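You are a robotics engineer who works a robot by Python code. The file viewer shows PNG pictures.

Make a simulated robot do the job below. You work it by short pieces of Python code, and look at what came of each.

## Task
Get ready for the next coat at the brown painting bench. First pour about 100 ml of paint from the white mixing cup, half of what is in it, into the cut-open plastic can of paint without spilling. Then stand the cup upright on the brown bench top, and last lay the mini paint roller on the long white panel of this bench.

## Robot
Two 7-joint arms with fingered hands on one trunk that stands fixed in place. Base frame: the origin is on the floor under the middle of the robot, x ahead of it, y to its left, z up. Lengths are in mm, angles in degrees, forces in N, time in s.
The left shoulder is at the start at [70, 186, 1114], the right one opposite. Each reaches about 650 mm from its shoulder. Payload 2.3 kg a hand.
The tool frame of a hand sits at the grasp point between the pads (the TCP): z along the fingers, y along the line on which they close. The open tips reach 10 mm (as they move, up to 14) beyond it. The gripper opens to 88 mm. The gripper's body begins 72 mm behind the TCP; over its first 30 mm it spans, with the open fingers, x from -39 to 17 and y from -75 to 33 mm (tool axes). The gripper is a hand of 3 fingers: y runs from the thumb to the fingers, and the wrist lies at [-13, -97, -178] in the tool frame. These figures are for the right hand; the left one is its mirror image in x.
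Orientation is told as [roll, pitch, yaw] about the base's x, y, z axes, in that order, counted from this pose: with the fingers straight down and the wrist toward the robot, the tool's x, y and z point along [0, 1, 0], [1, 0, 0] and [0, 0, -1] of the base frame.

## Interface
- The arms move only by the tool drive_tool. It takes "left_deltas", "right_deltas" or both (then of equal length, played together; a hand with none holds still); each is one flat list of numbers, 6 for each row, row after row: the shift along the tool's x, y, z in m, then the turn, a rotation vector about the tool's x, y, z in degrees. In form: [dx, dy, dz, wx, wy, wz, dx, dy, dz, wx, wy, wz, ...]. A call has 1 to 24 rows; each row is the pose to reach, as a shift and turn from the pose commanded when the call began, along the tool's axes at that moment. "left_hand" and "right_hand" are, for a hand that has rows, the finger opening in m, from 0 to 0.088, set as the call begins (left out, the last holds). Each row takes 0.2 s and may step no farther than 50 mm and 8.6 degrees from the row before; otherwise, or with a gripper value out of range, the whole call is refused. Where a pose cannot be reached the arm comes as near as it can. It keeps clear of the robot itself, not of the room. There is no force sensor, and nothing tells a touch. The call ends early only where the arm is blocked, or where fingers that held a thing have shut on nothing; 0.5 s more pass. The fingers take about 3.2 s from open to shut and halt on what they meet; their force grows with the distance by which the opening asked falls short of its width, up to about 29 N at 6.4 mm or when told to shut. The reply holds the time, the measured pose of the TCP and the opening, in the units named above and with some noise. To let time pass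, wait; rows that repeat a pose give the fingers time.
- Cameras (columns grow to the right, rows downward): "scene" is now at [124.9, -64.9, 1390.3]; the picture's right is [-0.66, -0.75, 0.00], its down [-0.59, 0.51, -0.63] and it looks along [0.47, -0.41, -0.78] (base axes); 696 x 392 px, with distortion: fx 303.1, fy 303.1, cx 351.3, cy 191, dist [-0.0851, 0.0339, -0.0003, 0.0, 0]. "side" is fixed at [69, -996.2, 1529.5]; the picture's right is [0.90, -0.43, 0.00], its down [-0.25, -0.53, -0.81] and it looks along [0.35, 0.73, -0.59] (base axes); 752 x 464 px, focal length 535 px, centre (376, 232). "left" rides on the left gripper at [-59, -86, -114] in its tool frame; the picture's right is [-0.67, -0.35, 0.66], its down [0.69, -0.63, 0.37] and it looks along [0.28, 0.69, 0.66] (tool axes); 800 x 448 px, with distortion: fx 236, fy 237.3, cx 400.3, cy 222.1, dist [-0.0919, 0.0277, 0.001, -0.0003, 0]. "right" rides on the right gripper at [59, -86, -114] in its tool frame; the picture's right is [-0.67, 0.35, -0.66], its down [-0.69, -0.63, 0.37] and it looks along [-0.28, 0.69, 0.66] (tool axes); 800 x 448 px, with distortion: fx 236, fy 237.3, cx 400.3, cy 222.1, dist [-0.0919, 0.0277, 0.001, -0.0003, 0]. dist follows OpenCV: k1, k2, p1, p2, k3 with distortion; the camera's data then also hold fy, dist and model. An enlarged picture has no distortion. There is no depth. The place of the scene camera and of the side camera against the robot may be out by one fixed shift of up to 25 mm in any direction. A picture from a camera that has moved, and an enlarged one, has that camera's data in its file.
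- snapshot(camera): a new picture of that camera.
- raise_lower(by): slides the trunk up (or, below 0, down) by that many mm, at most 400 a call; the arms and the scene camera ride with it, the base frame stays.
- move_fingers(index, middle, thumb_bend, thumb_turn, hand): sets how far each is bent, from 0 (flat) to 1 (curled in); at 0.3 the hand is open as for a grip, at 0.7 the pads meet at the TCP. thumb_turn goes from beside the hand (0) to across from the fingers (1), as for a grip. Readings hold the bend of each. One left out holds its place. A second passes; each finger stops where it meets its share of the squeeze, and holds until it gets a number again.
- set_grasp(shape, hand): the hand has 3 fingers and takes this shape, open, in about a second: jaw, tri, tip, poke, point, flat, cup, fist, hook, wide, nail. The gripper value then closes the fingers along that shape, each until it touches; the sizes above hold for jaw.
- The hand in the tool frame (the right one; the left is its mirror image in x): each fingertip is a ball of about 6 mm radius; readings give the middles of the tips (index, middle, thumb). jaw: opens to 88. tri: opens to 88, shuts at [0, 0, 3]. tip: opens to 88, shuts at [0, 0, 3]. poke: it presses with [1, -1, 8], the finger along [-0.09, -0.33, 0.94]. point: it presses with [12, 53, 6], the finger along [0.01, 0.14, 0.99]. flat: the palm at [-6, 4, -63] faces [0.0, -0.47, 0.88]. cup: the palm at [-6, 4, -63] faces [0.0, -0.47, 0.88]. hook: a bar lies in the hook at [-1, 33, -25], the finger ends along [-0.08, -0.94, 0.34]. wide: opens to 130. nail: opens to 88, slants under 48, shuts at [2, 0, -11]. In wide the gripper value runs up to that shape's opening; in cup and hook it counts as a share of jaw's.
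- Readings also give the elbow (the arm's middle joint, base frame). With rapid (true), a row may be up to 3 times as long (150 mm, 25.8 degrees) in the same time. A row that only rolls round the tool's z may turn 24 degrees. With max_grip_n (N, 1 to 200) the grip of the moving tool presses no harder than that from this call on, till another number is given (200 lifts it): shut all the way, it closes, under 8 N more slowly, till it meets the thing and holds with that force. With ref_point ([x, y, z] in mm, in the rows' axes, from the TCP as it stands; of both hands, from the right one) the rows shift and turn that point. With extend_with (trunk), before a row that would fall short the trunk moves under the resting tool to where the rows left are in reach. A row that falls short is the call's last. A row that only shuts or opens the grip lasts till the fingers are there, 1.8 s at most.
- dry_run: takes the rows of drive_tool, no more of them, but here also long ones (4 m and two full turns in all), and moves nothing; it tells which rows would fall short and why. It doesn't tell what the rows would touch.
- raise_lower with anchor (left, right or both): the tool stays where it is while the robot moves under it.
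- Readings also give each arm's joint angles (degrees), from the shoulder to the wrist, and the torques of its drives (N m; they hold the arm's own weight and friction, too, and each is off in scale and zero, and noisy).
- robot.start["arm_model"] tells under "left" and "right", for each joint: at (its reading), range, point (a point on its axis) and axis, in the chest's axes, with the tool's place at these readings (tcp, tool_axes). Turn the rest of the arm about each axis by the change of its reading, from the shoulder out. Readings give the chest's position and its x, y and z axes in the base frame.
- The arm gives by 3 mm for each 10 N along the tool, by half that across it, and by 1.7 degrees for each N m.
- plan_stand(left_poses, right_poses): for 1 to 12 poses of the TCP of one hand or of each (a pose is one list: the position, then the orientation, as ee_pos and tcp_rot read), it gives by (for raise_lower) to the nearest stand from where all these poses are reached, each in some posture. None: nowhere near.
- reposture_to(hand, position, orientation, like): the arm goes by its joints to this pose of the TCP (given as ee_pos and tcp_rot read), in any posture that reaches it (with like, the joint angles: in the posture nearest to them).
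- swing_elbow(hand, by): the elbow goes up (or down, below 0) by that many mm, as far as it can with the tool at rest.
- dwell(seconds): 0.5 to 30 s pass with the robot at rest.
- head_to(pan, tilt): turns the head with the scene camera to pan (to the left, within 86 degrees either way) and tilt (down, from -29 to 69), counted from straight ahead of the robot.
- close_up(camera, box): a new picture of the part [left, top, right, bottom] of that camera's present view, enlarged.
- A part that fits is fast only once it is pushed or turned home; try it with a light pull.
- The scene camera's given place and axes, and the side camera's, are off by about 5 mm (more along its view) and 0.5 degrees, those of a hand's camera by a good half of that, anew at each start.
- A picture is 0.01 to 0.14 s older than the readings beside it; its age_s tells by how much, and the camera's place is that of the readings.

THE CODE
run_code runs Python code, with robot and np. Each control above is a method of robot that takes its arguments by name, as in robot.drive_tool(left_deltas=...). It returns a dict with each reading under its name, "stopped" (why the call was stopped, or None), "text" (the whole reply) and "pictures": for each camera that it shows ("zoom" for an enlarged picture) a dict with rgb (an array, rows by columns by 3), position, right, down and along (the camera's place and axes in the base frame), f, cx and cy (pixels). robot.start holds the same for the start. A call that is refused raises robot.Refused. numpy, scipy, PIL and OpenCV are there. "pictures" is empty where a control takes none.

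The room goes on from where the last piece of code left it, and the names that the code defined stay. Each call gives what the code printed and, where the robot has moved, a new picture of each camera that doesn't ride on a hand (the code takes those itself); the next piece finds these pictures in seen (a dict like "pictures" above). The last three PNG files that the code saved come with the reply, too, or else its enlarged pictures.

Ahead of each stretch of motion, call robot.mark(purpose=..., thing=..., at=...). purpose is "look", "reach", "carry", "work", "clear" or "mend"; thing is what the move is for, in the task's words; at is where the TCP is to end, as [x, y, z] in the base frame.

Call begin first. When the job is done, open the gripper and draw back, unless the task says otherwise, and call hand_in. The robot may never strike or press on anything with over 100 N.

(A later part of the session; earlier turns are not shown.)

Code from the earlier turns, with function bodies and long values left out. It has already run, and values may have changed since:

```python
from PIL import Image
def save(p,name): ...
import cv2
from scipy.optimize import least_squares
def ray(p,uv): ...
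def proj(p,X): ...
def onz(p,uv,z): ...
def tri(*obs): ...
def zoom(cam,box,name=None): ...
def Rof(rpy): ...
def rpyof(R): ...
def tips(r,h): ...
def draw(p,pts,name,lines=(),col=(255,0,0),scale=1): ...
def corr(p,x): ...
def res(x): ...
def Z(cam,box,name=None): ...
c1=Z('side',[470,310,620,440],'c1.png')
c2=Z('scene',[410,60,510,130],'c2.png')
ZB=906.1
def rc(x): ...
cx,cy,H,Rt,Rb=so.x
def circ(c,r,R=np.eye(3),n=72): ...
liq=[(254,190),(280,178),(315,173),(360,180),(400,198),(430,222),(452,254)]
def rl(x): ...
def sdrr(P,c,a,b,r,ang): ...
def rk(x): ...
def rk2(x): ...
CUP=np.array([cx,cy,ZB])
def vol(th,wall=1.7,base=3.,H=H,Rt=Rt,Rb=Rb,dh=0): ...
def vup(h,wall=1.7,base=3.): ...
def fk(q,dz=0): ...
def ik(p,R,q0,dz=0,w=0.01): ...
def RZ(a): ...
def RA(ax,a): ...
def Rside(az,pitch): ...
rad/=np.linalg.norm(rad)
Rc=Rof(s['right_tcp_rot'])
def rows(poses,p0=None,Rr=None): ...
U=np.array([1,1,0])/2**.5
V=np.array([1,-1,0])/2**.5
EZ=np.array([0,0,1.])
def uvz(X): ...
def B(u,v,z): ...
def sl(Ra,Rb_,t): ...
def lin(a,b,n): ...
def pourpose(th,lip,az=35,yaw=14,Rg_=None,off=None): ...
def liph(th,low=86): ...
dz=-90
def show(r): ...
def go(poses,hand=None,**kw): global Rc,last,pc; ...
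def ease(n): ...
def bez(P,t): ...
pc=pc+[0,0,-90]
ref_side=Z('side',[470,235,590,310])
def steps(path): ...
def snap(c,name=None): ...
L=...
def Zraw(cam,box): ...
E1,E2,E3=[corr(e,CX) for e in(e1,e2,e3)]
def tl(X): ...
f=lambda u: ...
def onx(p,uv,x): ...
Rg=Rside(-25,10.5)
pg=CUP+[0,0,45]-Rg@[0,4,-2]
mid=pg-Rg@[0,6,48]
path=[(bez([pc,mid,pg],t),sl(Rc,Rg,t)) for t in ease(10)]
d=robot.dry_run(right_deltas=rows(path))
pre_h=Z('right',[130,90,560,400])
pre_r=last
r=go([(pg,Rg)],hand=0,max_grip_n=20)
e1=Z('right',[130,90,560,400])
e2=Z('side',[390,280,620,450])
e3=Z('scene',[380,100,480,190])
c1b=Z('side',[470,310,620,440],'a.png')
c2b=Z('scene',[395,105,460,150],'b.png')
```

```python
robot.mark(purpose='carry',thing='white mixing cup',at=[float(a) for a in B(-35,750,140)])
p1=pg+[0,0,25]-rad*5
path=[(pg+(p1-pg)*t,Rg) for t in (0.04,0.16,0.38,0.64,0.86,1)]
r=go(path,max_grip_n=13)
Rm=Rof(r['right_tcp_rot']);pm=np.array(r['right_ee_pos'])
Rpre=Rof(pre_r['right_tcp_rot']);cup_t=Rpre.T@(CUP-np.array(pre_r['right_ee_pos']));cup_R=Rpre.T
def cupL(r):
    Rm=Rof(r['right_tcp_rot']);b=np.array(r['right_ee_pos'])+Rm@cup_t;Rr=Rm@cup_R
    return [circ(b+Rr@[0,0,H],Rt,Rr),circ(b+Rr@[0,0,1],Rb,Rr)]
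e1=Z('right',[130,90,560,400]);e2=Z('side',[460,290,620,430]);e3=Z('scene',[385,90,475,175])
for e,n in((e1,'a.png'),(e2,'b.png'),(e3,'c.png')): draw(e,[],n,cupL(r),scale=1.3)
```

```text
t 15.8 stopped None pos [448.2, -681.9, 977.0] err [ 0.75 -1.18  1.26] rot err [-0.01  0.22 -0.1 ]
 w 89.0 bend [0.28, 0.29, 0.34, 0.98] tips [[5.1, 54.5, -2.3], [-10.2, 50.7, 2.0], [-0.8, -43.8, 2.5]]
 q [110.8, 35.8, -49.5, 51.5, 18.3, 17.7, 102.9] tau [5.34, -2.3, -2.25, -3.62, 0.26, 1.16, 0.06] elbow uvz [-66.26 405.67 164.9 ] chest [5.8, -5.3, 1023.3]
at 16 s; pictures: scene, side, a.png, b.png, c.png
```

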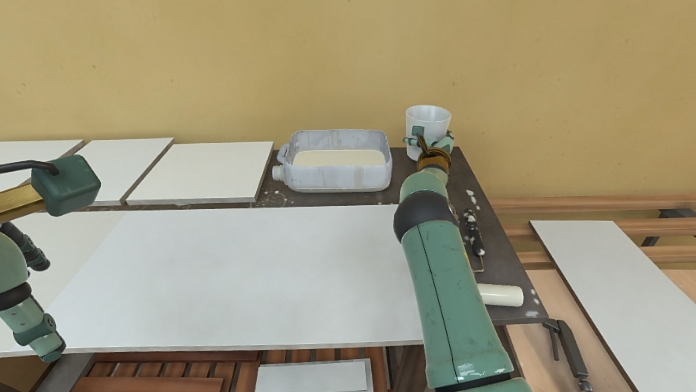

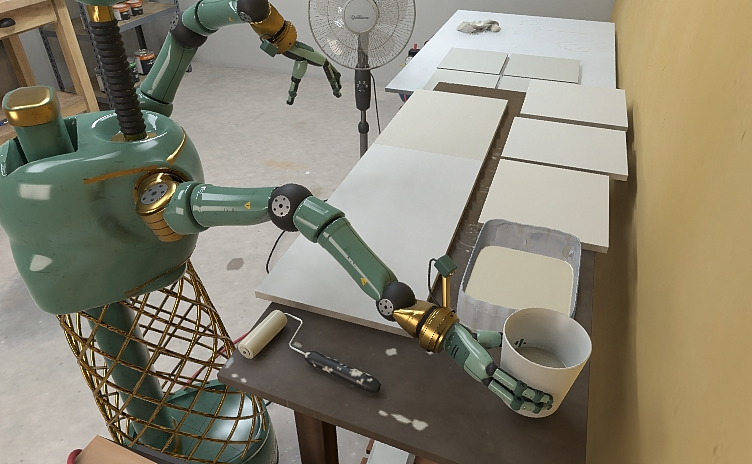

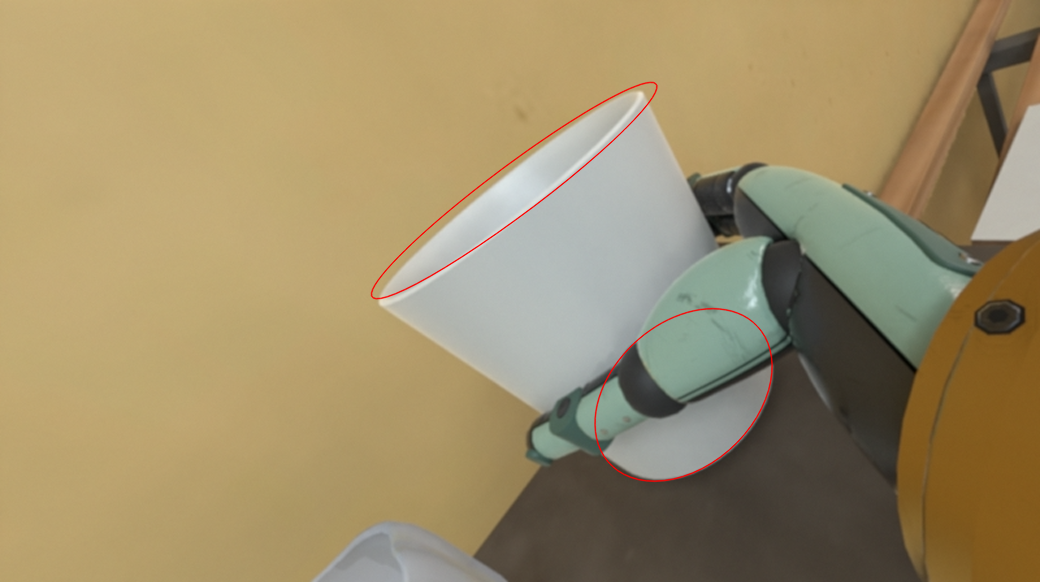

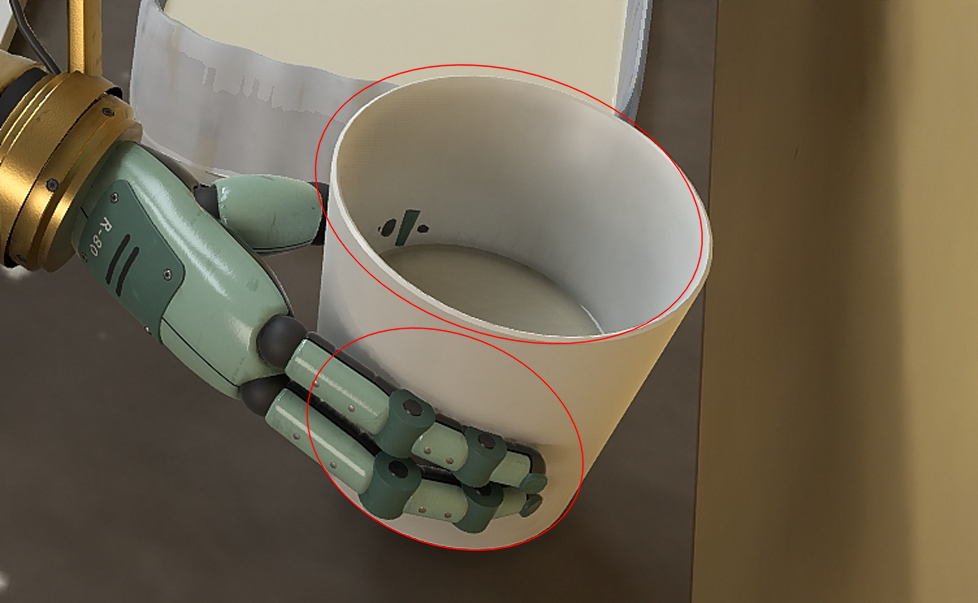

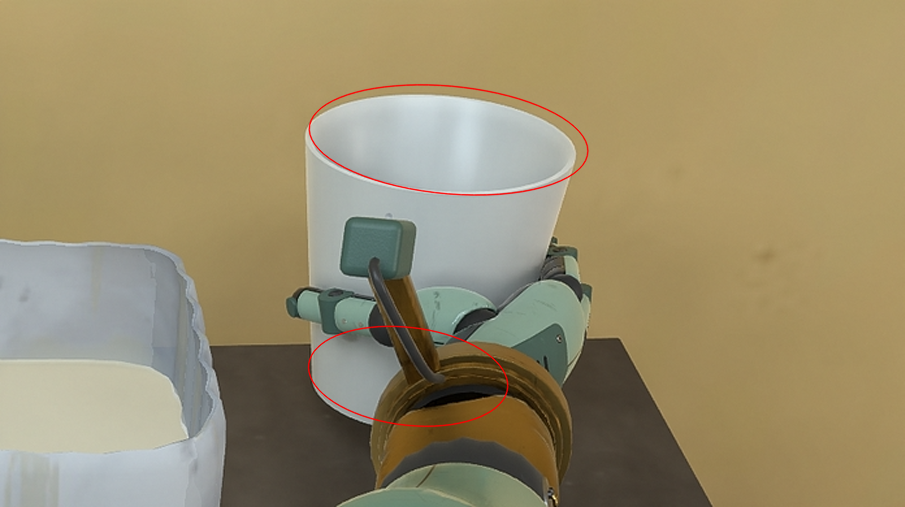

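```python
from scipy.ndimage import map_coordinates,gaussian_filter
def cupmodel(p,base,ax,dims,eps,pin):
    Hh,rt,rb=dims
    ax=ax/np.linalg.norm(ax);e1_=pin-ax*(pin@ax);e1_/=np.linalg.norm(e1_);e2_=np.cross(ax,e1_)
    M=np.stack([e1_*(1-eps[0]),e2_*(1+eps[1]),ax],1)
    c=np.linalg.solve(M,p['position']-base);k=(rt-rb)/Hh
    a0=np.arctan2(c[1],c[0]);da=np.arccos(np.clip((rb+k*c[2])/np.hypot(c[0],c[1]),-1,1))
    P=lambda a,z:np.stack([(rb+k*z)*np.cos(a),(rb+k*z)*np.sin(a),z+0*a],1)@M.T+base
    cur=[]
    cur.append(P(np.linspace(a0+da,a0+2*np.pi-da,40) if c[2]>Hh else np.linspace(a0-da,a0+da,40),Hh))
    cur.append(P(np.linspace(a0-da+.15,a0+da-.15,30) if c[2]>0 else np.linspace(a0+da+.15,a0+2*np.pi-da-.15,30),1.))
    z=np.linspace(8,Hh-6,24)
    for sg in(1,-1): cur.append(P(a0+sg*da+0*z,z))
    uv=[proj(p,C) for C in cur];n=[np.gradient(u,axis=0) for u in uv]
    uv=np.vstack(uv);n=np.vstack(n);n=np.stack([n[:,1],-n[:,0]],1);return uv,n/np.linalg.norm(n,axis=1)[:,None]
def edges(p,uv,n,w):
    if '_s' not in p: p['_s']=gaussian_filter(np.asarray(p['rgb']).astype(float),(1.2,1.2,0))
    t=np.arange(-w,w+.01,.25);X=uv[:,None,:]+n[:,None,:]*t[None,:,None]-0.5
    I=np.stack([map_coordinates(p['_s'][...,c],[X[...,1],X[...,0]],order=1,mode='nearest') for c in range(3)],-1)
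    g=np.linalg.norm(gaussian_filter(I,(0,3,0),order=(0,1,0),mode='nearest'),axis=-1)*4
    j=(g*np.exp(-.5*(t/w/.9)**2)).argmax(1);gm=g[np.arange(len(j)),j]
    Hh,Ww=p['_s'].shape[:2]
    ok=(gm>4)&(j>2)&(j<len(t)-3)&(uv[:,0]>3)&(uv[:,0]<Ww-3)&(uv[:,1]>3)&(uv[:,1]<Hh-3)
    return uv+n*t[j][:,None],ok
def fitcup(pics,base,ax,pin,dims,eps=(0,0),free_dims=False,free_eps=True,ws=(6,4,2.5,1.5,1.2)):
    ax=ax/np.linalg.norm(ax);a=np.cross(ax,pin);a/=np.linalg.norm(a);b=np.cross(ax,a);N=len(pics)
    def un(x):
        A=ax+a*np.radians(x[3])+b*np.radians(x[4]);A/=np.linalg.norm(A)
        return base+x[:3]+50*(ax-A),A,np.array(dims)+x[5:8],np.array(eps)+x[8:10]/100
    def mod(x,i):
        bs,A,D,E=un(x);p=pics[i];return cupmodel(p,bs+p['right']*x[10+2*i]+p['down']*x[11+2*i],A,D,E,pin)
    x=np.zeros(10+2*N);sc=[p['f']/((base-p['position'])@p['along']) for p in pics]
    for w in ws:
        ob=[]
        for i,p in enumerate(pics):
            uv,n=mod(x,i);e,ok=edges(p,uv,n,max(3,w*sc[i]));ob.append((e,n,ok))
        def f(x):
            r=[(((mod(x,i)[0]-e)*n).sum(1)/sc[i]/.3)[ok] for i,(e,n,ok) in enumerate(ob)]
            r=np.concatenate(r);c=max(1.,w/1.5);r=np.sign(r)*c*np.sqrt(np.log1p((r/c)**2))
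            return np.concatenate([r,x[5:8]*(.01 if free_dims else 1e3),x[8:10]*(.5 if free_eps else 1e3),x[10:]/.7])
        so=least_squares(f,x);x=so.x
    bs,A,D,E=un(x)
    return dict(base=bs,ax=A,dims=D,eps=E,off=x[10:],rms=np.sqrt(np.mean(so.fun**2))*.3,uv=[mod(x,i)[0] for i in range(N)],ok=[o[2] for o in ob])
def drawfit(pics,ft,names=('a.png','b.png','c.png')):
    for p,uv,ok,nm in zip(pics,ft['uv'],ft['ok'],names):
        im=np.ascontiguousarray(np.asarray(p['rgb']).astype('uint8')).copy()
        for u,k in zip(uv,ok): cv2.circle(im,(int(u[0]),int(u[1])),1,(255,0,0) if k else (0,0,255),-1)
        Image.fromarray(im).save(nm)
def rep(ft):
    A=ft['ax'];print('base uvz',uvz(ft['base'])[0],'tilt %.2f az %.1f'%(np.degrees(np.arccos(A[2])),np.degrees(np.arctan2(A[1],A[0]))),'dims',ft['dims'],'eps',ft['eps']*100,'off',ft['off'],'rms %.2f'%ft['rms'])
pin=Rg@[0,1,.15]
f0=fitcup([c1,c2,E1,E2,E3,pre_h],CUP,EZ,pin,(H,Rt,Rb),free_dims=True,free_eps=False,ws=(3,2,1.2));rep(f0)
DIM=f0['dims']
f1=fitcup([e1,e2,e3],CUP+[0,0,25]-rad*5,EZ,pin,DIM,eps=(.027,0));rep(f1);drawfit([e1,e2,e3],f1)
```

```text
base uvz [-169.76  801.27   -0.23] tilt 0.18 az 40.1 dims [105.9   51.91  39.98] eps [-0. -0.] off [ 1.31  0.98  0.77  0.11 -0.56  0.3   1.27  0.98  0.54  1.15 -0.65  0.22] rms 0.12
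base uvz [-170.53  796.32   23.8 ] tilt 2.54 az -20.6 dims [105.9   51.91  39.98] eps [ 4.02 -0.16] off [-0.34 -0.22  1.57  1.03  0.08  0.91] rms 0.19
at 16 s; pictures: a.png, b.png, c.png
```

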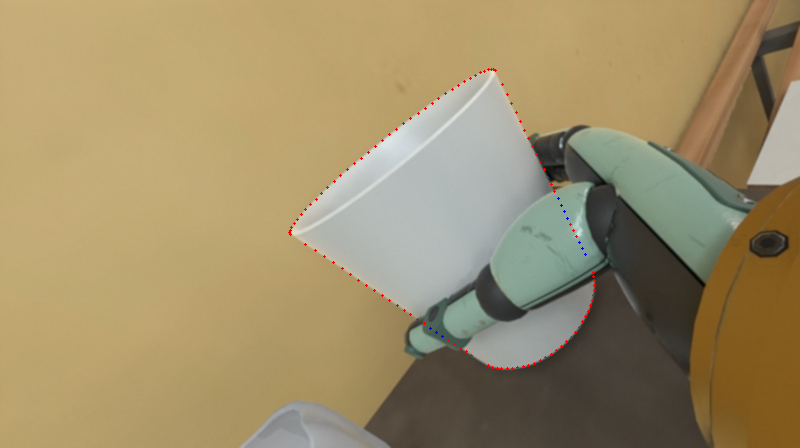

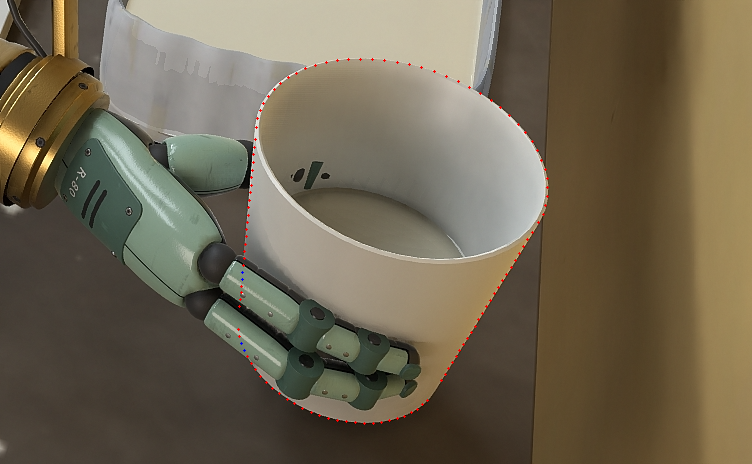

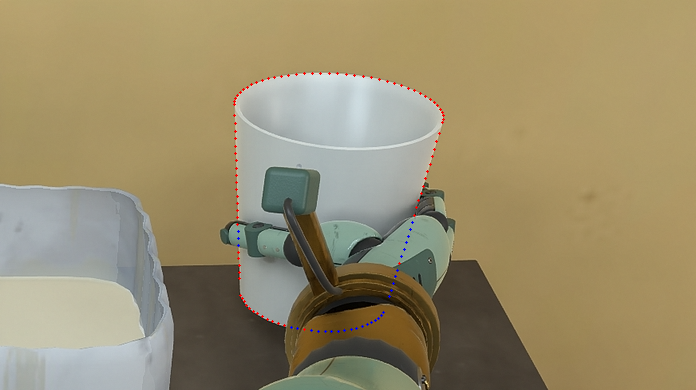

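```python
fb=fitcup([c1b,c2b],CUP,EZ,pin,DIM,eps=(.04,0));rep(fb)
H,Rt,Rb=DIM
def box(cam,pts,m=12):
    p=snap(cam);u=proj(p,pts);Hh,Ww=p['rgb'].shape[:2]
    return [int(max(0,u[:,0].min()-m)),int(max(0,u[:,1].min()-m)),int(min(Ww,u[:,0].max()+m)),int(min(Hh,u[:,1].max()+m))]
def setgrip(ft,r):
    global gb,ga,geps
    Rm=Rof(r['right_tcp_rot']);gb=Rm.T@(ft['base']-np.array(r['right_ee_pos']));ga=Rm.T@ft['ax'];geps=ft['eps'];print('in tool: mid',gb+45*ga,'axis',ga*57.3)
setgrip(f1,last)
def frame(A):
    a=np.cross(A,[1,.3,.1]);a/=np.linalg.norm(a);return np.stack([a,np.cross(A,a),A],1)
def measure(cams=('right','side','scene'),upd=True,m=14):
    global pics
    Rm=Rof(last['right_tcp_rot']);b=np.array(last['right_ee_pos'])+Rm@gb;A=Rm@ga
    pts=np.vstack([circ(b,Rb,frame(A)),circ(b+A*H,Rt,frame(A))])
    pics=[Z(c,box(c,pts,m*(3 if c=='right' else 1))) for c in cams]
    ft=fitcup(pics,b,A,Rm@[0,1,.15],DIM,eps=geps);rep(ft);drawfit(pics,ft)
    if upd:setgrip(ft,last)
    return ft
f2=measure()
def align(a,b):
    c=np.cross(a,b);return RA(c,np.degrees(np.arctan2(np.linalg.norm(c),a@b))) if np.linalg.norm(c)>1e-9 else np.eye(3)
def pour(th,lip,az=42,yaw=24):
    Ru=align(Rg@ga,EZ)@Rg
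    return pourpose(th,lip,az,yaw,Ru,-Ru@gb)
for yaw in(4,24):
  q=np.array(last['right_joint angles'])
  PP=[pour(t,B(40,757,liph(t)),yaw=yaw,az=42 if yaw>10 else 35) for t in(20,30,40,50,55,60,65,70)]
  path=lin((pc,Rc),(pg-rad*25+[0,0,95],Rg),2);path+=lin(path[-1],PP[0],4)+PP[1:]
  for p,R in path:
    q,e=ik(p,R,q,dz);P_,R_,pts=fk(q,dz)
    print(q.round(0),round(e,1),'tcp',uvz(p)[0].round(),'el',uvz(pts[3])[0].round(),'wr',uvz(pts[5])[0].round(),'fl',uvz(p+R@[-13,-45,-108])[0].round(),'cam',uvz(p+R@[59,-86,-114])[0].round())
  print(robot.dry_run(right_deltas=rows(path))['text'])
```

```text
base uvz [-170.92  805.32   -2.03] tilt 0.14 az -110.1 dims [105.9   51.91  39.98] eps [5.19 0.42] off [-0.78 -1.21  0.3   0.24] rms 0.20
in tool: mid [-2.56  3.86 -1.98] axis [56.72 -0.1  -8.14]
base uvz [-170.56  796.33   23.81] tilt 2.54 az -20.4 dims [105.9   51.91  39.98] eps [ 4.05 -0.05] off [-0.35 -0.2   1.54  1.04  0.08  0.9 ] rms 0.18
in tool: mid [-2.55  3.89 -1.99] axis [56.72 -0.11 -8.14]
[119.  34. -51.  56.  14.  16. 102.] 0.0 tcp [-164.  788.  105.] el [-67. 398. 191.] wr [-133.  588.  125.] fl [-158.  670.  112.] cam [-117.  663.  183.]
[128.  31. -54.  61.  11.  14. 101.] 0.0 tcp [-162.  778.  140.] el [-66. 386. 220.] wr [-132.  578.  160.] fl [-157.  661.  147.] cam [-116.  653.  218.]
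[125.  22. -57.  68.  15.  16. 100.] 0.0 tcp [-127.  770.  140.] el [-32. 378. 223.] wr [-99. 570. 160.] fl [-124.  652.  148.] cam [-77. 645. 216.]
[122.  14. -60.  72.  19.  16. 100.] 0.0 tcp [-93. 762. 141.] el [ -0. 369. 221.] wr [-67. 561. 160.] fl [-91. 644. 150.] cam [-39. 637. 214.]
[118.   6. -63.  75.  22.  14.  99.] 0.0 tcp [-58. 754. 142.] el [ 29. 357. 213.] wr [-34. 553. 160.] fl [-58. 636. 151.] cam [ -1. 628. 211.]
[114.  -1. -67.  76.  26.  11.  99.] 0.0 tcp [-24. 746. 143.] el [ 56. 344. 202.] wr [ -2. 545. 161.] fl [-24. 628. 153.] cam [ 37. 619. 208.]
[113.  -1. -70.  76.  22.  10.  95.] 0.0 tcp [-29. 745. 145.] el [ 58. 344. 199.] wr [ -4. 544. 165.] fl [-28. 628. 159.] cam [ 42. 620. 203.]
[111.  -2. -73.  76.  19.  10.  91.] 0.0 tcp [-33. 744. 145.] el [ 61. 344. 193.] wr [ -4. 544. 167.] fl [-29. 628. 162.] cam [ 47. 621. 194.]
[108.  -3. -76.  76.  16.   9.  88.] 0.0 tcp [-34. 744. 144.] el [ 65. 344. 184.] wr [ -2. 545. 166.] fl [-27. 628. 163.] cam [ 54. 622. 182.]
[107.  -3. -78.  75.  14.   8.  86.] 0.0 tcp [-34. 744. 142.] el [ 67. 344. 179.] wr [  1. 545. 165.] fl [-25. 628. 163.] cam [ 57. 623. 175.]
[105.  -4. -80.  75.  13.   8.  85.] 0.0 tcp [-33. 744. 140.] el [ 70. 344. 173.] wr [  3. 546. 163.] fl [-23. 629. 162.] cam [ 60. 624. 167.]
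[103.  -4. -82.  74.  12.   7.  83.] 0.0 tcp [-32. 744. 138.] el [ 72. 344. 167.] wr [  6. 546. 161.] fl [-20. 629. 160.] cam [ 63. 624. 158.]
[101.  -4. -84.  74.  11.   7.  82.] 0.0 tcp [-30. 744. 135.] el [ 74. 344. 160.] wr [ 10. 547. 158.] fl [-16. 630. 158.] cam [ 67. 625. 149.]
every row is in reach
right fingertips at the last pose, as now bent (base frame): [[512.0, -576.0, 1087.0], [501.0, -584.0, 1079.0], [501.0, -521.0, 1007.0]]
[119.  34. -51.  56.  14.  16. 102.] 0.0 tcp [-164.  788.  105.] el [-67. 398. 191.] wr [-133.  588.  125.] fl [-158.  670.  112.] cam [-117.  663.  183.]
[128.  31. -54.  61.  11.  14. 101.] 0.0 tcp [-162.  778.  140.] el [-66. 386. 220.] wr [-132.  578.  160.] fl [-157.  661.  147.] cam [-116.  653.  218.]
[131.  28. -50.  67.   3.  19.  99.] 0.0 tcp [-128.  772.  140.] el [-61. 378. 233.] wr [-117.  570.  161.] fl [-134.  654.  149.] cam [-89. 644. 218.]
[134.  26. -48.  70.  -4.  21.  97.] 0.0 tcp [-93. 765. 141.] el [-57. 371. 243.] wr [-102.  564.  165.] fl [-111.  649.  152.] cam [-62. 635. 217.]
[136.  25. -45.  72. -10.  22.  95.] 0.0 tcp [-59. 759. 142.] el [-53. 366. 250.] wr [-86. 560. 170.] fl [-88. 646. 157.] cam [-35. 626. 218.]
[138.  24. -42.  73. -17.  21.  94.] 0.0 tcp [-25. 752. 143.] el [-51. 361. 256.] wr [-70. 558. 176.] fl [-64. 643. 162.] cam [ -9. 619. 219.]
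[137.  21. -45.  72. -20.  18.  91.] 0.0 tcp [-30. 752. 145.] el [-44. 359. 258.] wr [-69. 558. 188.] fl [-66. 643. 171.] cam [ -1. 619. 218.]
[136.  19. -48.  71. -23.  16.  88.] 0.0 tcp [-34. 752. 145.] el [-34. 357. 257.] wr [-65. 558. 196.] fl [-64. 643. 178.] cam [  7. 620. 214.]
[133.  16. -51.  70. -25.  13.  85.] 0.0 tcp [-35. 752. 144.] el [-22. 355. 254.] wr [-57. 558. 201.] fl [-59. 643. 183.] cam [ 17. 620. 205.]
[132.  15. -52.  69. -26.  12.  83.] 0.0 tcp [-35. 752. 142.] el [-15. 355. 251.] wr [-51. 559. 202.] fl [-55. 644. 184.] cam [ 23. 621. 200.]
[130.  13. -54.  69. -26.  11.  82.] 0.0 tcp [-34. 752. 140.] el [ -8. 355. 248.] wr [-45. 559. 202.] fl [-51. 644. 184.] cam [ 28. 621. 193.]
[128.  12. -56.  68. -27.  10.  81.] 0.0 tcp [-33. 752. 138.] el [ -0. 354. 243.] wr [-38. 559. 202.] fl [-46. 644. 184.] cam [ 34. 621. 186.]
[126.  10. -57.  68. -27.   9.  80.] 0.0 tcp [-31. 752. 136.] el [  8. 354. 238.] wr [-31. 560. 200.] fl [-40. 644. 182.] cam [ 40. 622. 178.]
every row is in reach
right fingertips at the last pose, as now bent (base frame): [[528.0, -587.0, 1080.0], [518.0, -595.0, 1072.0], [496.0, -524.0, 1012.0]]
at 16 s; pictures: scene, side, a.png, b.png, c.png
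```

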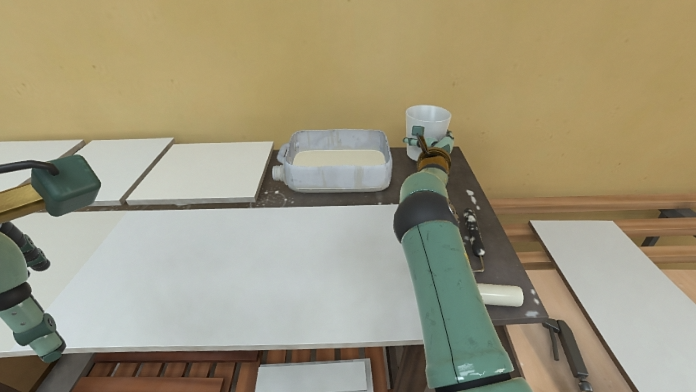

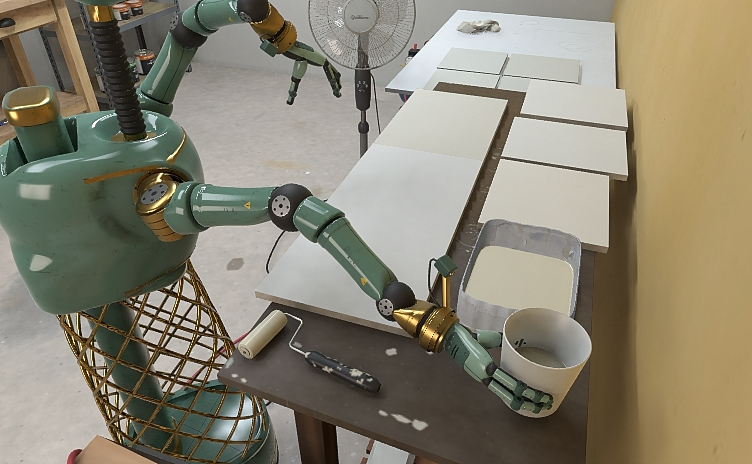

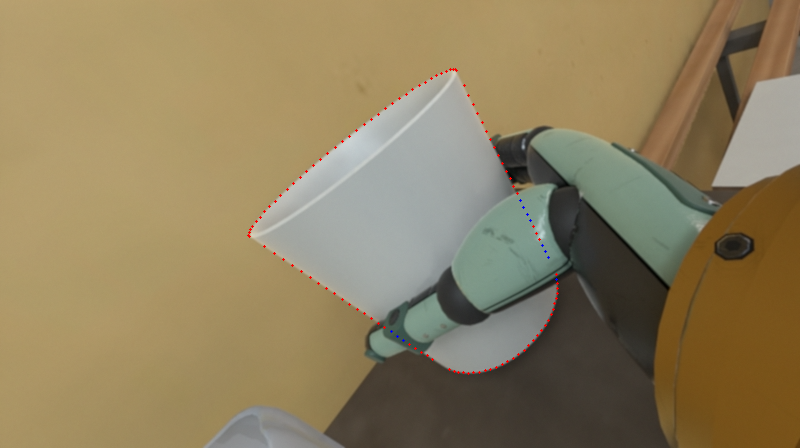

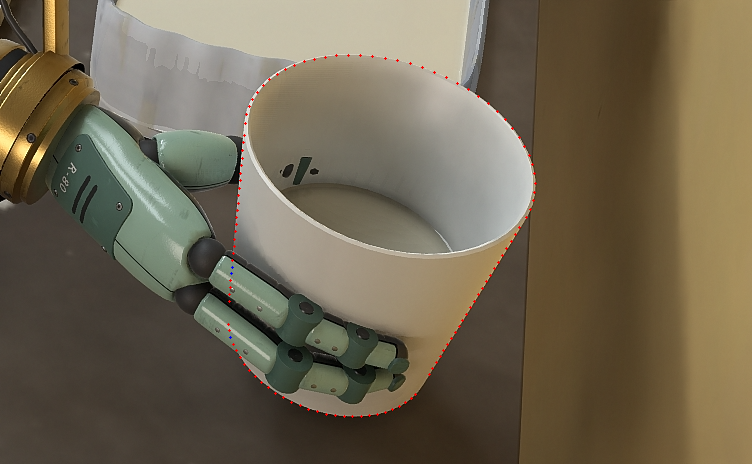

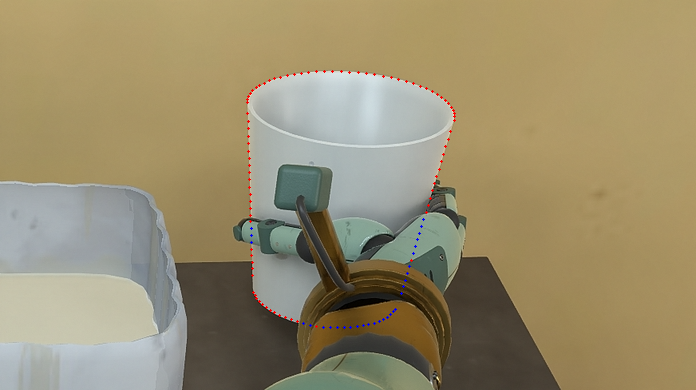

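```python
for wall in(1.7,2.2):
    rl=lambda x:[np.linalg.norm(onz(c1,u,ZB+x[0])[:2]-(f0['base']+c1['right']*f0['off'][0]+c1['down']*f0['off'][1])[:2])-(Rb+(Rt-Rb)*x[0]/H-wall) for u in liq]
    hh=least_squares(rl,[40]).x[0]+ZB-(f0['base']+c1['down']*f0['off'][1])[2];print(wall,hh,vup(hh,wall),vup(hh,wall,wall))
    print([(t,round(vol(t,wall,3,H,Rt,Rb))) for t in range(52,69,1)])
tt=np.linspace(0,2*np.pi,400)
canrim=np.array([B(35+110*np.sign(np.cos(t))*abs(np.cos(t))**.3,757.6+81*np.sign(np.sin(t))*abs(np.sin(t))**.3,75) for t in tt]+[B(-75,v,75) for v in range(690,830,3)])
def clear(p,R):
    b=p+R@gb;A=R@ga;X=canrim-b;z=X@A;rr=np.linalg.norm(X-np.outer(z,A),axis=1)
    return np.hypot(np.maximum(0,np.maximum(-z,z-H)),np.maximum(0,rr-(Rb+(Rt-Rb)*np.clip(z,0,H)/H))).min()
def P_(th): return pour(th,B(42,757,liph(th,75)),az=45,yaw=24)
pe,Re=P_(46)
path=[]
for t in ease(24):
    k=np.clip((t-.1)/.9,0,1);k2=np.clip((t-.3)/.7,0,1)
    R=pour(46*k2**1.6+1e-6,B(0,0,0),az=45,yaw=24*k)[1]
    R=sl(Rc,R,min(1,t*5))
    path.append((bez([pc,pc+[0,0,95]-V*20,pe-U*95+[0,0,32],pe],t),R))
print([round(clear(*a)) for a in path],[round(clear(*P_(t))) for t in(50,55,60,65,68)],steps(path))
print(uvz([a[0] for a in path]).round().T)
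d=robot.dry_run(right_deltas=rows(path));print(d['text'])
if 'every row is in reach' in d['text'] and min(clear(*a) for a in path)>14:
    r=go(path);f3=measure()
```

```text
1.7 42.441378969079324 206.85527314757854 212.9227236037464
[(52, 227), (53, 216), (54, 205), (55, 194), (56, 183), (57, 173), (58, 163), (59, 153), (60, 143), (61, 134), (62, 125), (63, 116), (64, 108), (65, 99), (66, 91), (67, 83), (68, 76)]
2.2 43.00670062068821 205.04781155964704 208.69076977663676
[(52, 225), (53, 214), (54, 203), (55, 192), (56, 182), (57, 172), (58, 162), (59, 152), (60, 142), (61, 133), (62, 124), (63, 115), (64, 107), (65, 98), (66, 90), (67, 83), (68, 75)]
[49, 50, 50, 50, 50, 49, 48, 46, 44, 42, 40, 38, 34, 31, 26, 22, 17, 15, 14, 16, 17, 19, 21, 23] [22, 19, 17, 14, 13] (np.float64(10.260813172621827), np.float64(4.149192897766967))
[[-165. -165. -164. -164. -163. -161. -159. -155. -152. -147. -141. -135. -127. -119. -110. -101.  -91.  -81.  -71.  -62.  -53.  -45.  -38.  -33.]
 [ 797.  795.  793.  791.  789.  786.  784.  781.  778.  775.  772.  769.  767.  765.  762.  761.  759.  758.  757.  757.  756.  756.  756.  756.]
 [  75.   81.   89.   97.  105.  114.  122.  129.  136.  141.  146.  149.  151.  152.  152.  151.  150.  148.  145.  142.  140.  137.  135.  133.]]
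every row is in reach
right fingertips at the last pose, as now bent (base frame): [[519.0, -599.0, 1073.0], [512.0, -605.0, 1060.0], [506.0, -521.0, 1016.0]]
t 21.6 stopped None pos [509.9, -555.5, 1040.3] err [-1.19  2.52  0.79] rot err [ 0.04 -0.39  0.04]
 w 87.1 bend [0.29, 0.3, 0.34, 0.98] tips [[4.0, 52.2, -0.9], [-10.0, 50.1, 2.8], [-0.8, -43.8, 2.5]]
 q [130.6, 14.0, -54.4, 75.0, -19.9, 22.5, 88.6] tau [6.58, -3.55, -2.53, -3.78, 0.43, 0.79, 0.08] elbow uvz [-11.88 354.68 250.4 ] chest [6.1, -3.5, 1023.6]
base uvz [-67.6  753.25 105.25] tilt 45.10 az 45.0 dims [105.9   51.91  39.98] eps [ 4.1  -0.85] off [-0.46  0.12  3.05  1.7   0.46  0.03] rms 0.22
in tool: mid [-0.96  3.15 -3.03] axis [56.68  0.48 -8.39]
at 23 s; pictures: scene, side, a.png, b.png, c.png
```

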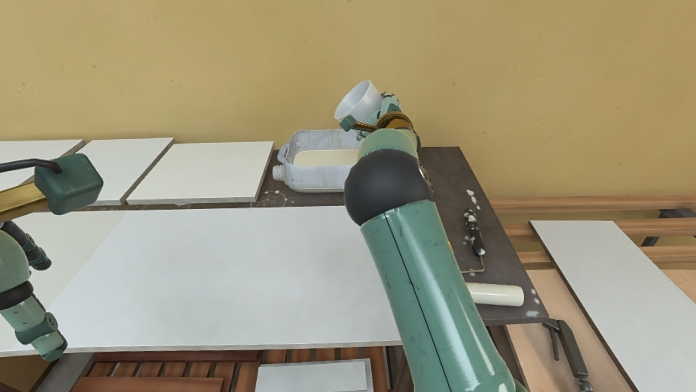

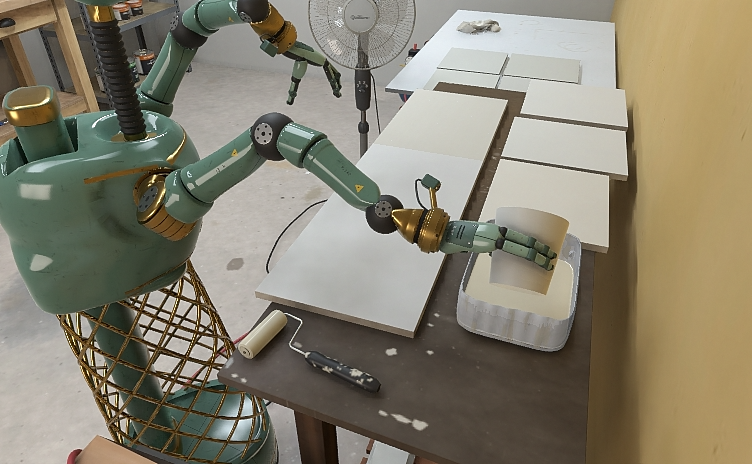

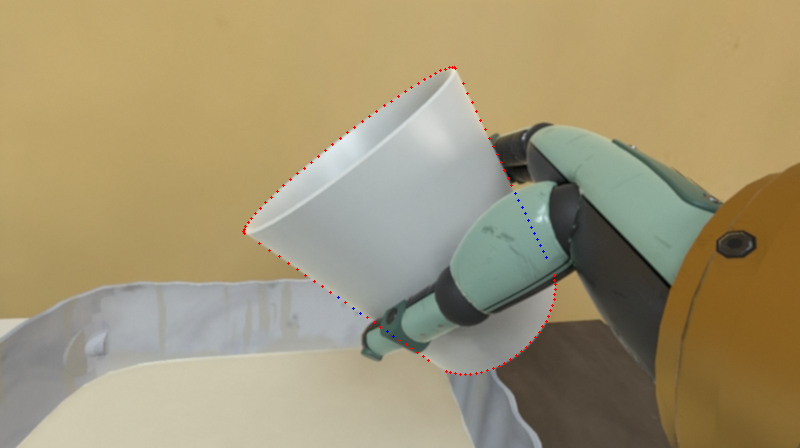

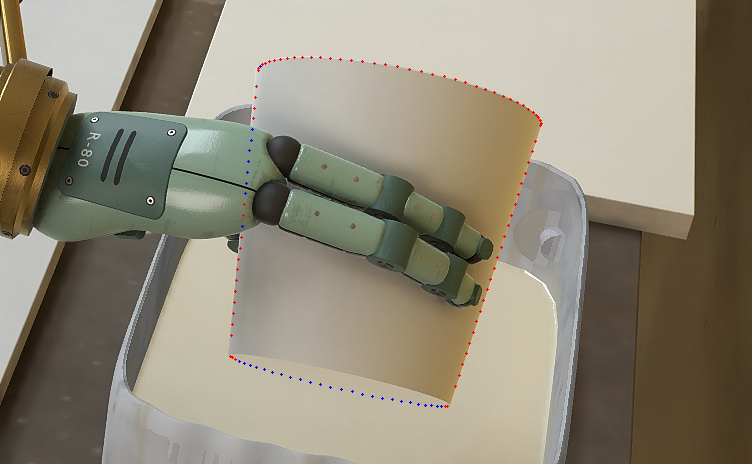

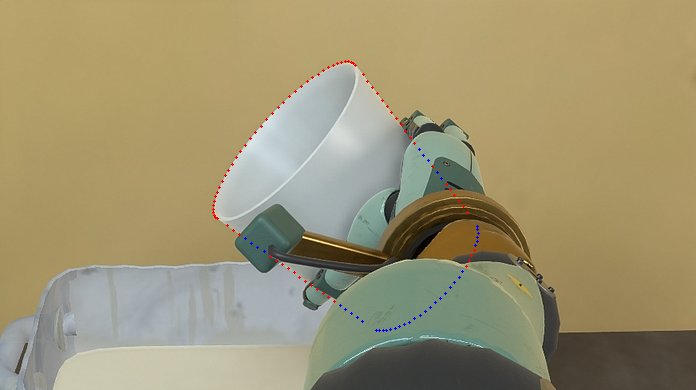

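```python
ref_side_b=Z('side',[470,235,590,310]);ref_scene_b=Z('scene',[280,120,400,195])
robot.mark(purpose='work',thing='paint from the white mixing cup into the cut-open can',at=[float(a) for a in P_(65)[0]])
# freeze the pour frame on the present command, so that the tipping goes on without a jump
TH=45.1;d_=U.copy();axp=np.cross(EZ,d_)
lip0=f3['base']+f3['ax']*H+RA(axp,TH)@(d_*Rt);print('lip',uvz(lip0))
pour0=(pc.copy(),Rc.copy(),TH)
def Q(th):
    p,R,t0=pour0;Rr=RA(axp,th-t0);k=np.clip((th-t0)/20,0,1)
    return lip0+EZ*(liph(th)-liph(t0))+U*4*k+Rr@(p-lip0),Rr@R
print([round(clear(*Q(t))) for t in(45,50,55,60,65,68)])
r=go([Q(TH+(55-TH)*t) for t in ease(12)]);TH=55
f4=measure()
save(Z('right',[120,170,400,448]),'d.png');save(Z('scene',[305,80,395,170]),'e.png')
```

```text
lip [[ 44.06 753.3  143.23]]
[25, 24, 22, 21, 19, 18]
t 26.5 stopped None pos [510.1, -556.2, 1038.7] err [-2.01  0.8   1.1 ] rot err [ 0.09 -0.02 -0.24]
 w 87.1 bend [0.3, 0.3, 0.34, 0.98] tips [[4.0, 52.2, -0.9], [-10.0, 50.1, 2.8], [-0.8, -43.8, 2.5]]
 q [127.5, 10.9, -57.9, 74.4, -20.2, 20.7, 85.0] tau [6.84, -3.35, -2.68, -3.59, 0.44, 0.69, 0.07] elbow uvz [  0.21 353.06 243.6 ] chest [6.3, -3.4, 1023.6]
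base uvz [-71.36 754.88 108.94] tilt 55.16 az 44.6 dims [105.9   51.91  39.98] eps [ 3.88 -0.33] off [-0.79  0.65  0.88  0.16  0.39 -0.16] rms 0.19
in tool: mid [-0.5   2.76 -1.  ] axis [56.66  0.43 -8.53]
at 30 s; pictures: scene, side, c.png, d.png, e.png
```

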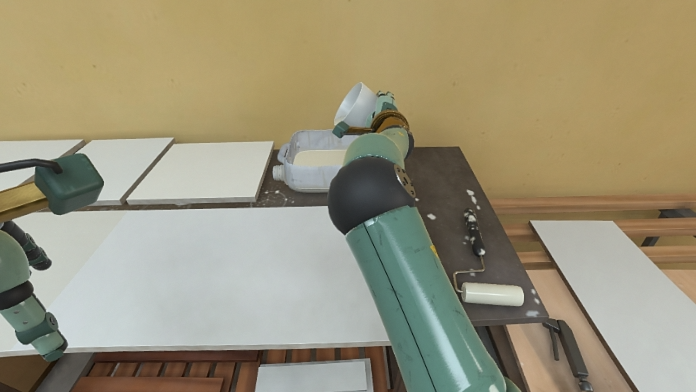

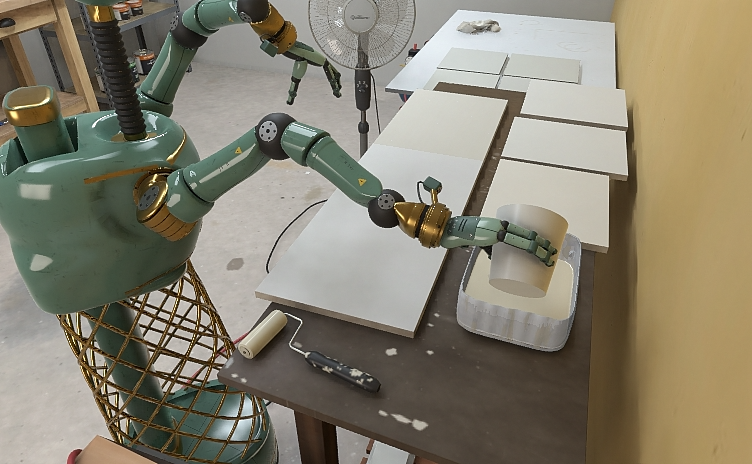

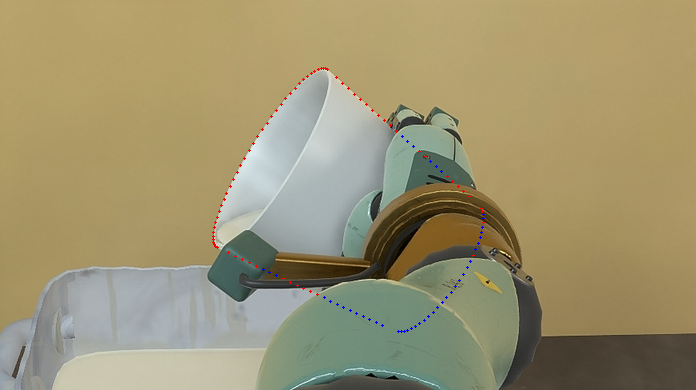

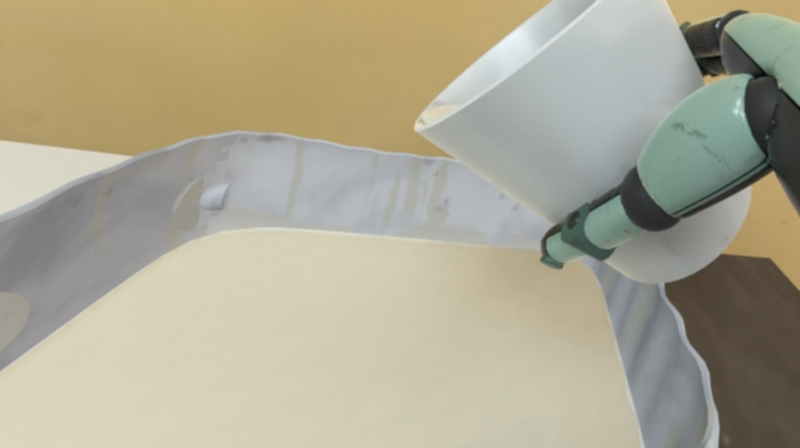

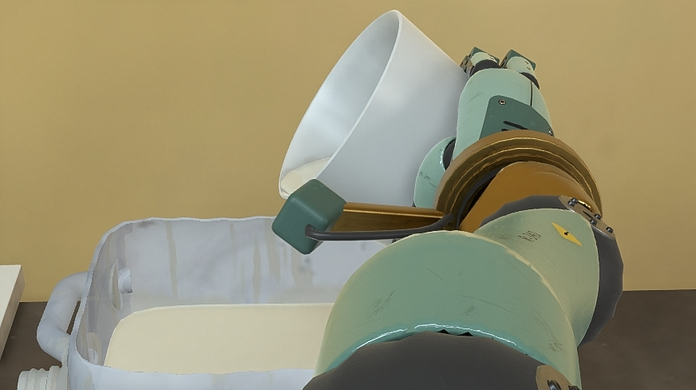

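```python
cur=Z('side',[470,235,590,310],'a.png');save(ref_side,'b.png');save(Z('right',[235,215,330,280]),'c.png')
```

```text
at 33 s; pictures: a.png, b.png, c.png
```

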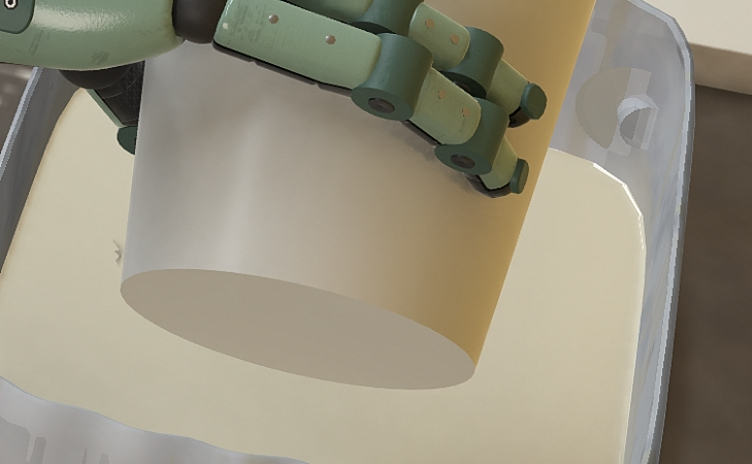

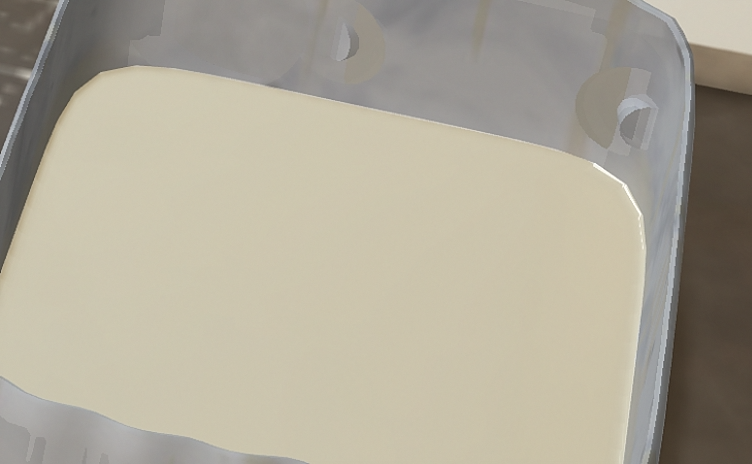

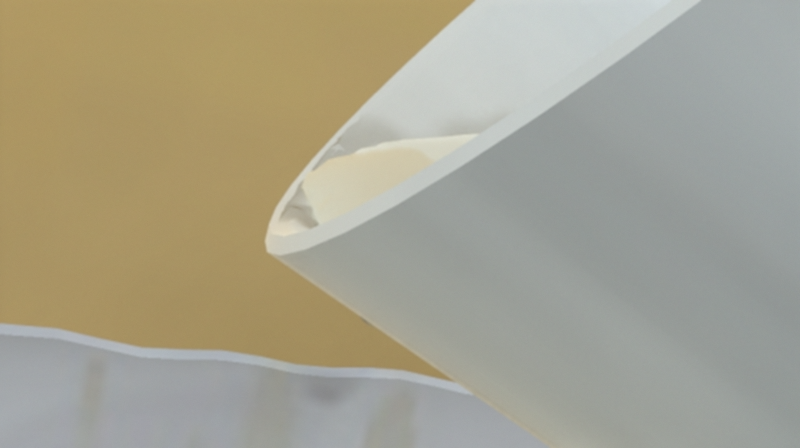

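```python
def edge_y(p,cols,y0,y1):
    I=np.asarray(p['rgb']).astype(float);g=I[...,0]-I[...,2]*.5;o=[]
    for c in cols:
        v=gaussian_filter(g[y0:y1,c-1:c+2].mean(1),1.,order=1);j=v.argmax();a,b,cc=v[j-1:j+2];o.append(y0+j+.5*(a-cc)/(a-2*b+cc))
    return np.array(o)
cols=range(562,590,2)
X_=onz(ref_side,(575,156),ZB+14);dv=(proj(ref_side,X_+EZ)-proj(ref_side,X_))[0]
y_ref=edge_y(ref_side,cols,135,175);slope=np.polyfit(list(cols),y_ref,1)[0];ppm=-(dv[1]-slope*dv[0]);print('px/mm',ppm)
def gauge(name=None):
    p=Z('side',[470,235,590,310],name);dy=np.median(y_ref-edge_y(p,cols,135,175));print('rise px %.2f mm %.2f ml %.0f'%(dy,dy/ppm,dy/ppm*35.));return p
gauge()
r=go([Q(TH+(63-TH)*t) for t in ease(12)]);TH=63
save(Z('right',[120,170,400,448]),'d.png');save(Z('scene',[305,80,395,170]),'e.png');gauge('f.png')
```

```text
px/mm 2.989843907183582
rise px 0.44 mm 0.15 ml 5
t 38.2 stopped None pos [512.0, -553.0, 1035.9] err [-2.13  1.98  1.03] rot err [-0.02 -0.01 -0.19]
 w 87.0 bend [0.3, 0.3, 0.34, 0.98] tips [[4.0, 52.2, -0.9], [-10.0, 50.1, 2.8], [-0.5, -44.2, 2.7]]
 q [124.3, 8.0, -61.1, 74.0, -19.6, 19.3, 82.2] tau [6.89, -3.18, -3.01, -3.25, 0.47, 0.57, 0.07] elbow uvz [ 14.   350.02 232.5 ] chest [6.3, -3.3, 1023.6]
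rise px 2.67 mm 0.89 ml 31
at 39 s; pictures: scene, side, d.png, e.png, f.png
```

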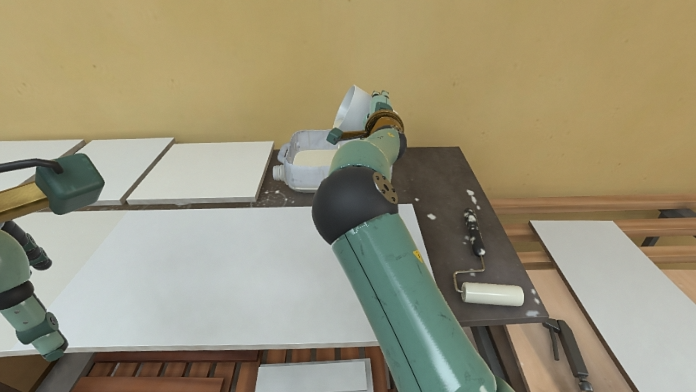

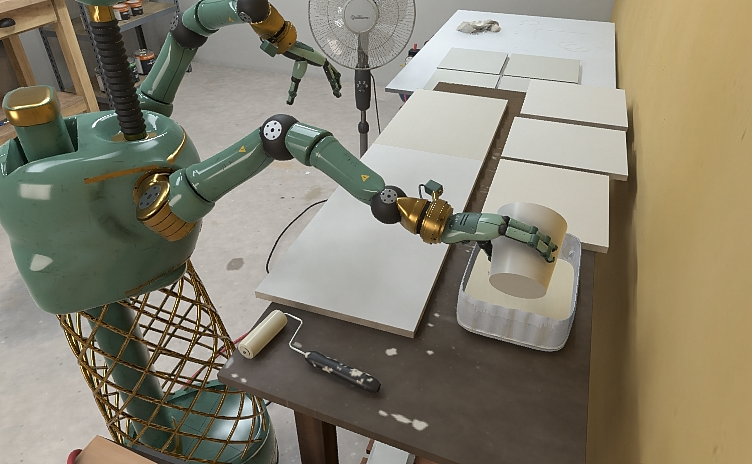

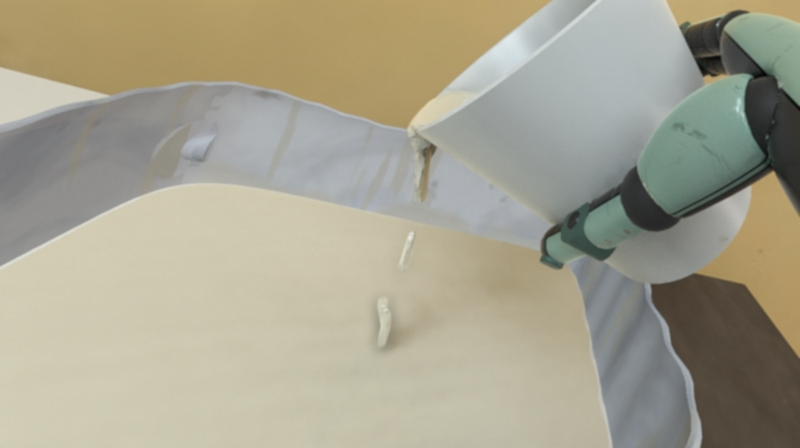

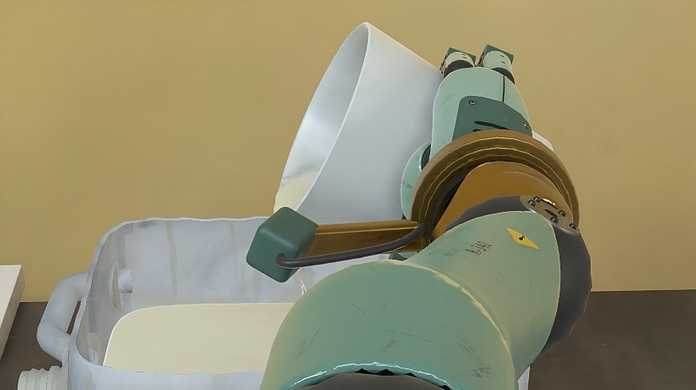

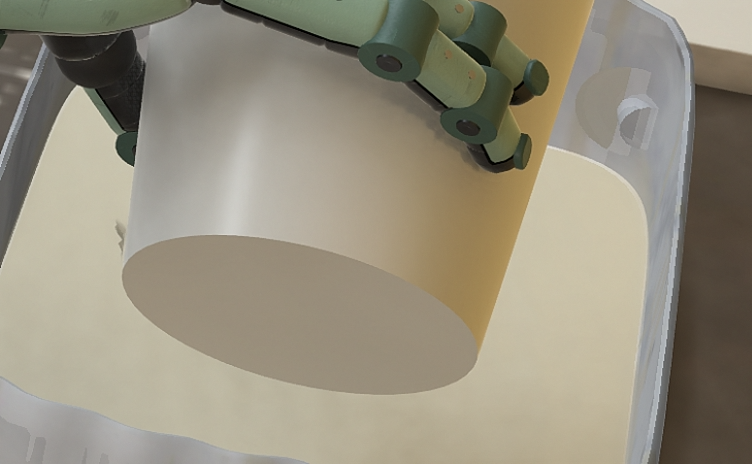

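```python
for i in range(3):
    r=robot.dwell(seconds=1.0);print(r['clock']);gauge()
last=r
f5=measure()
save(Z('right',[120,170,400,448]),'d.png');save(Z('right',[235,215,330,280]),'e.png');gauge('f.png')
```

```text
42.7
rise px 4.92 mm 1.65 ml 58
44.0
rise px 5.23 mm 1.75 ml 61
45.4
rise px 5.46 mm 1.83 ml 64
base uvz [-70.63 755.34 112.4 ] tilt 63.15 az 44.7 dims [105.9   51.91  39.98] eps [ 3.53 -0.1 ] off [-0.32  0.26  0.87  0.18  0.56 -0.21] rms 0.20
in tool: mid [-0.22  3.78 -0.83] axis [56.63  0.41 -8.73]
rise px 6.10 mm 2.04 ml 71
at 49 s; pictures: scene, side, d.png, e.png, f.png
```

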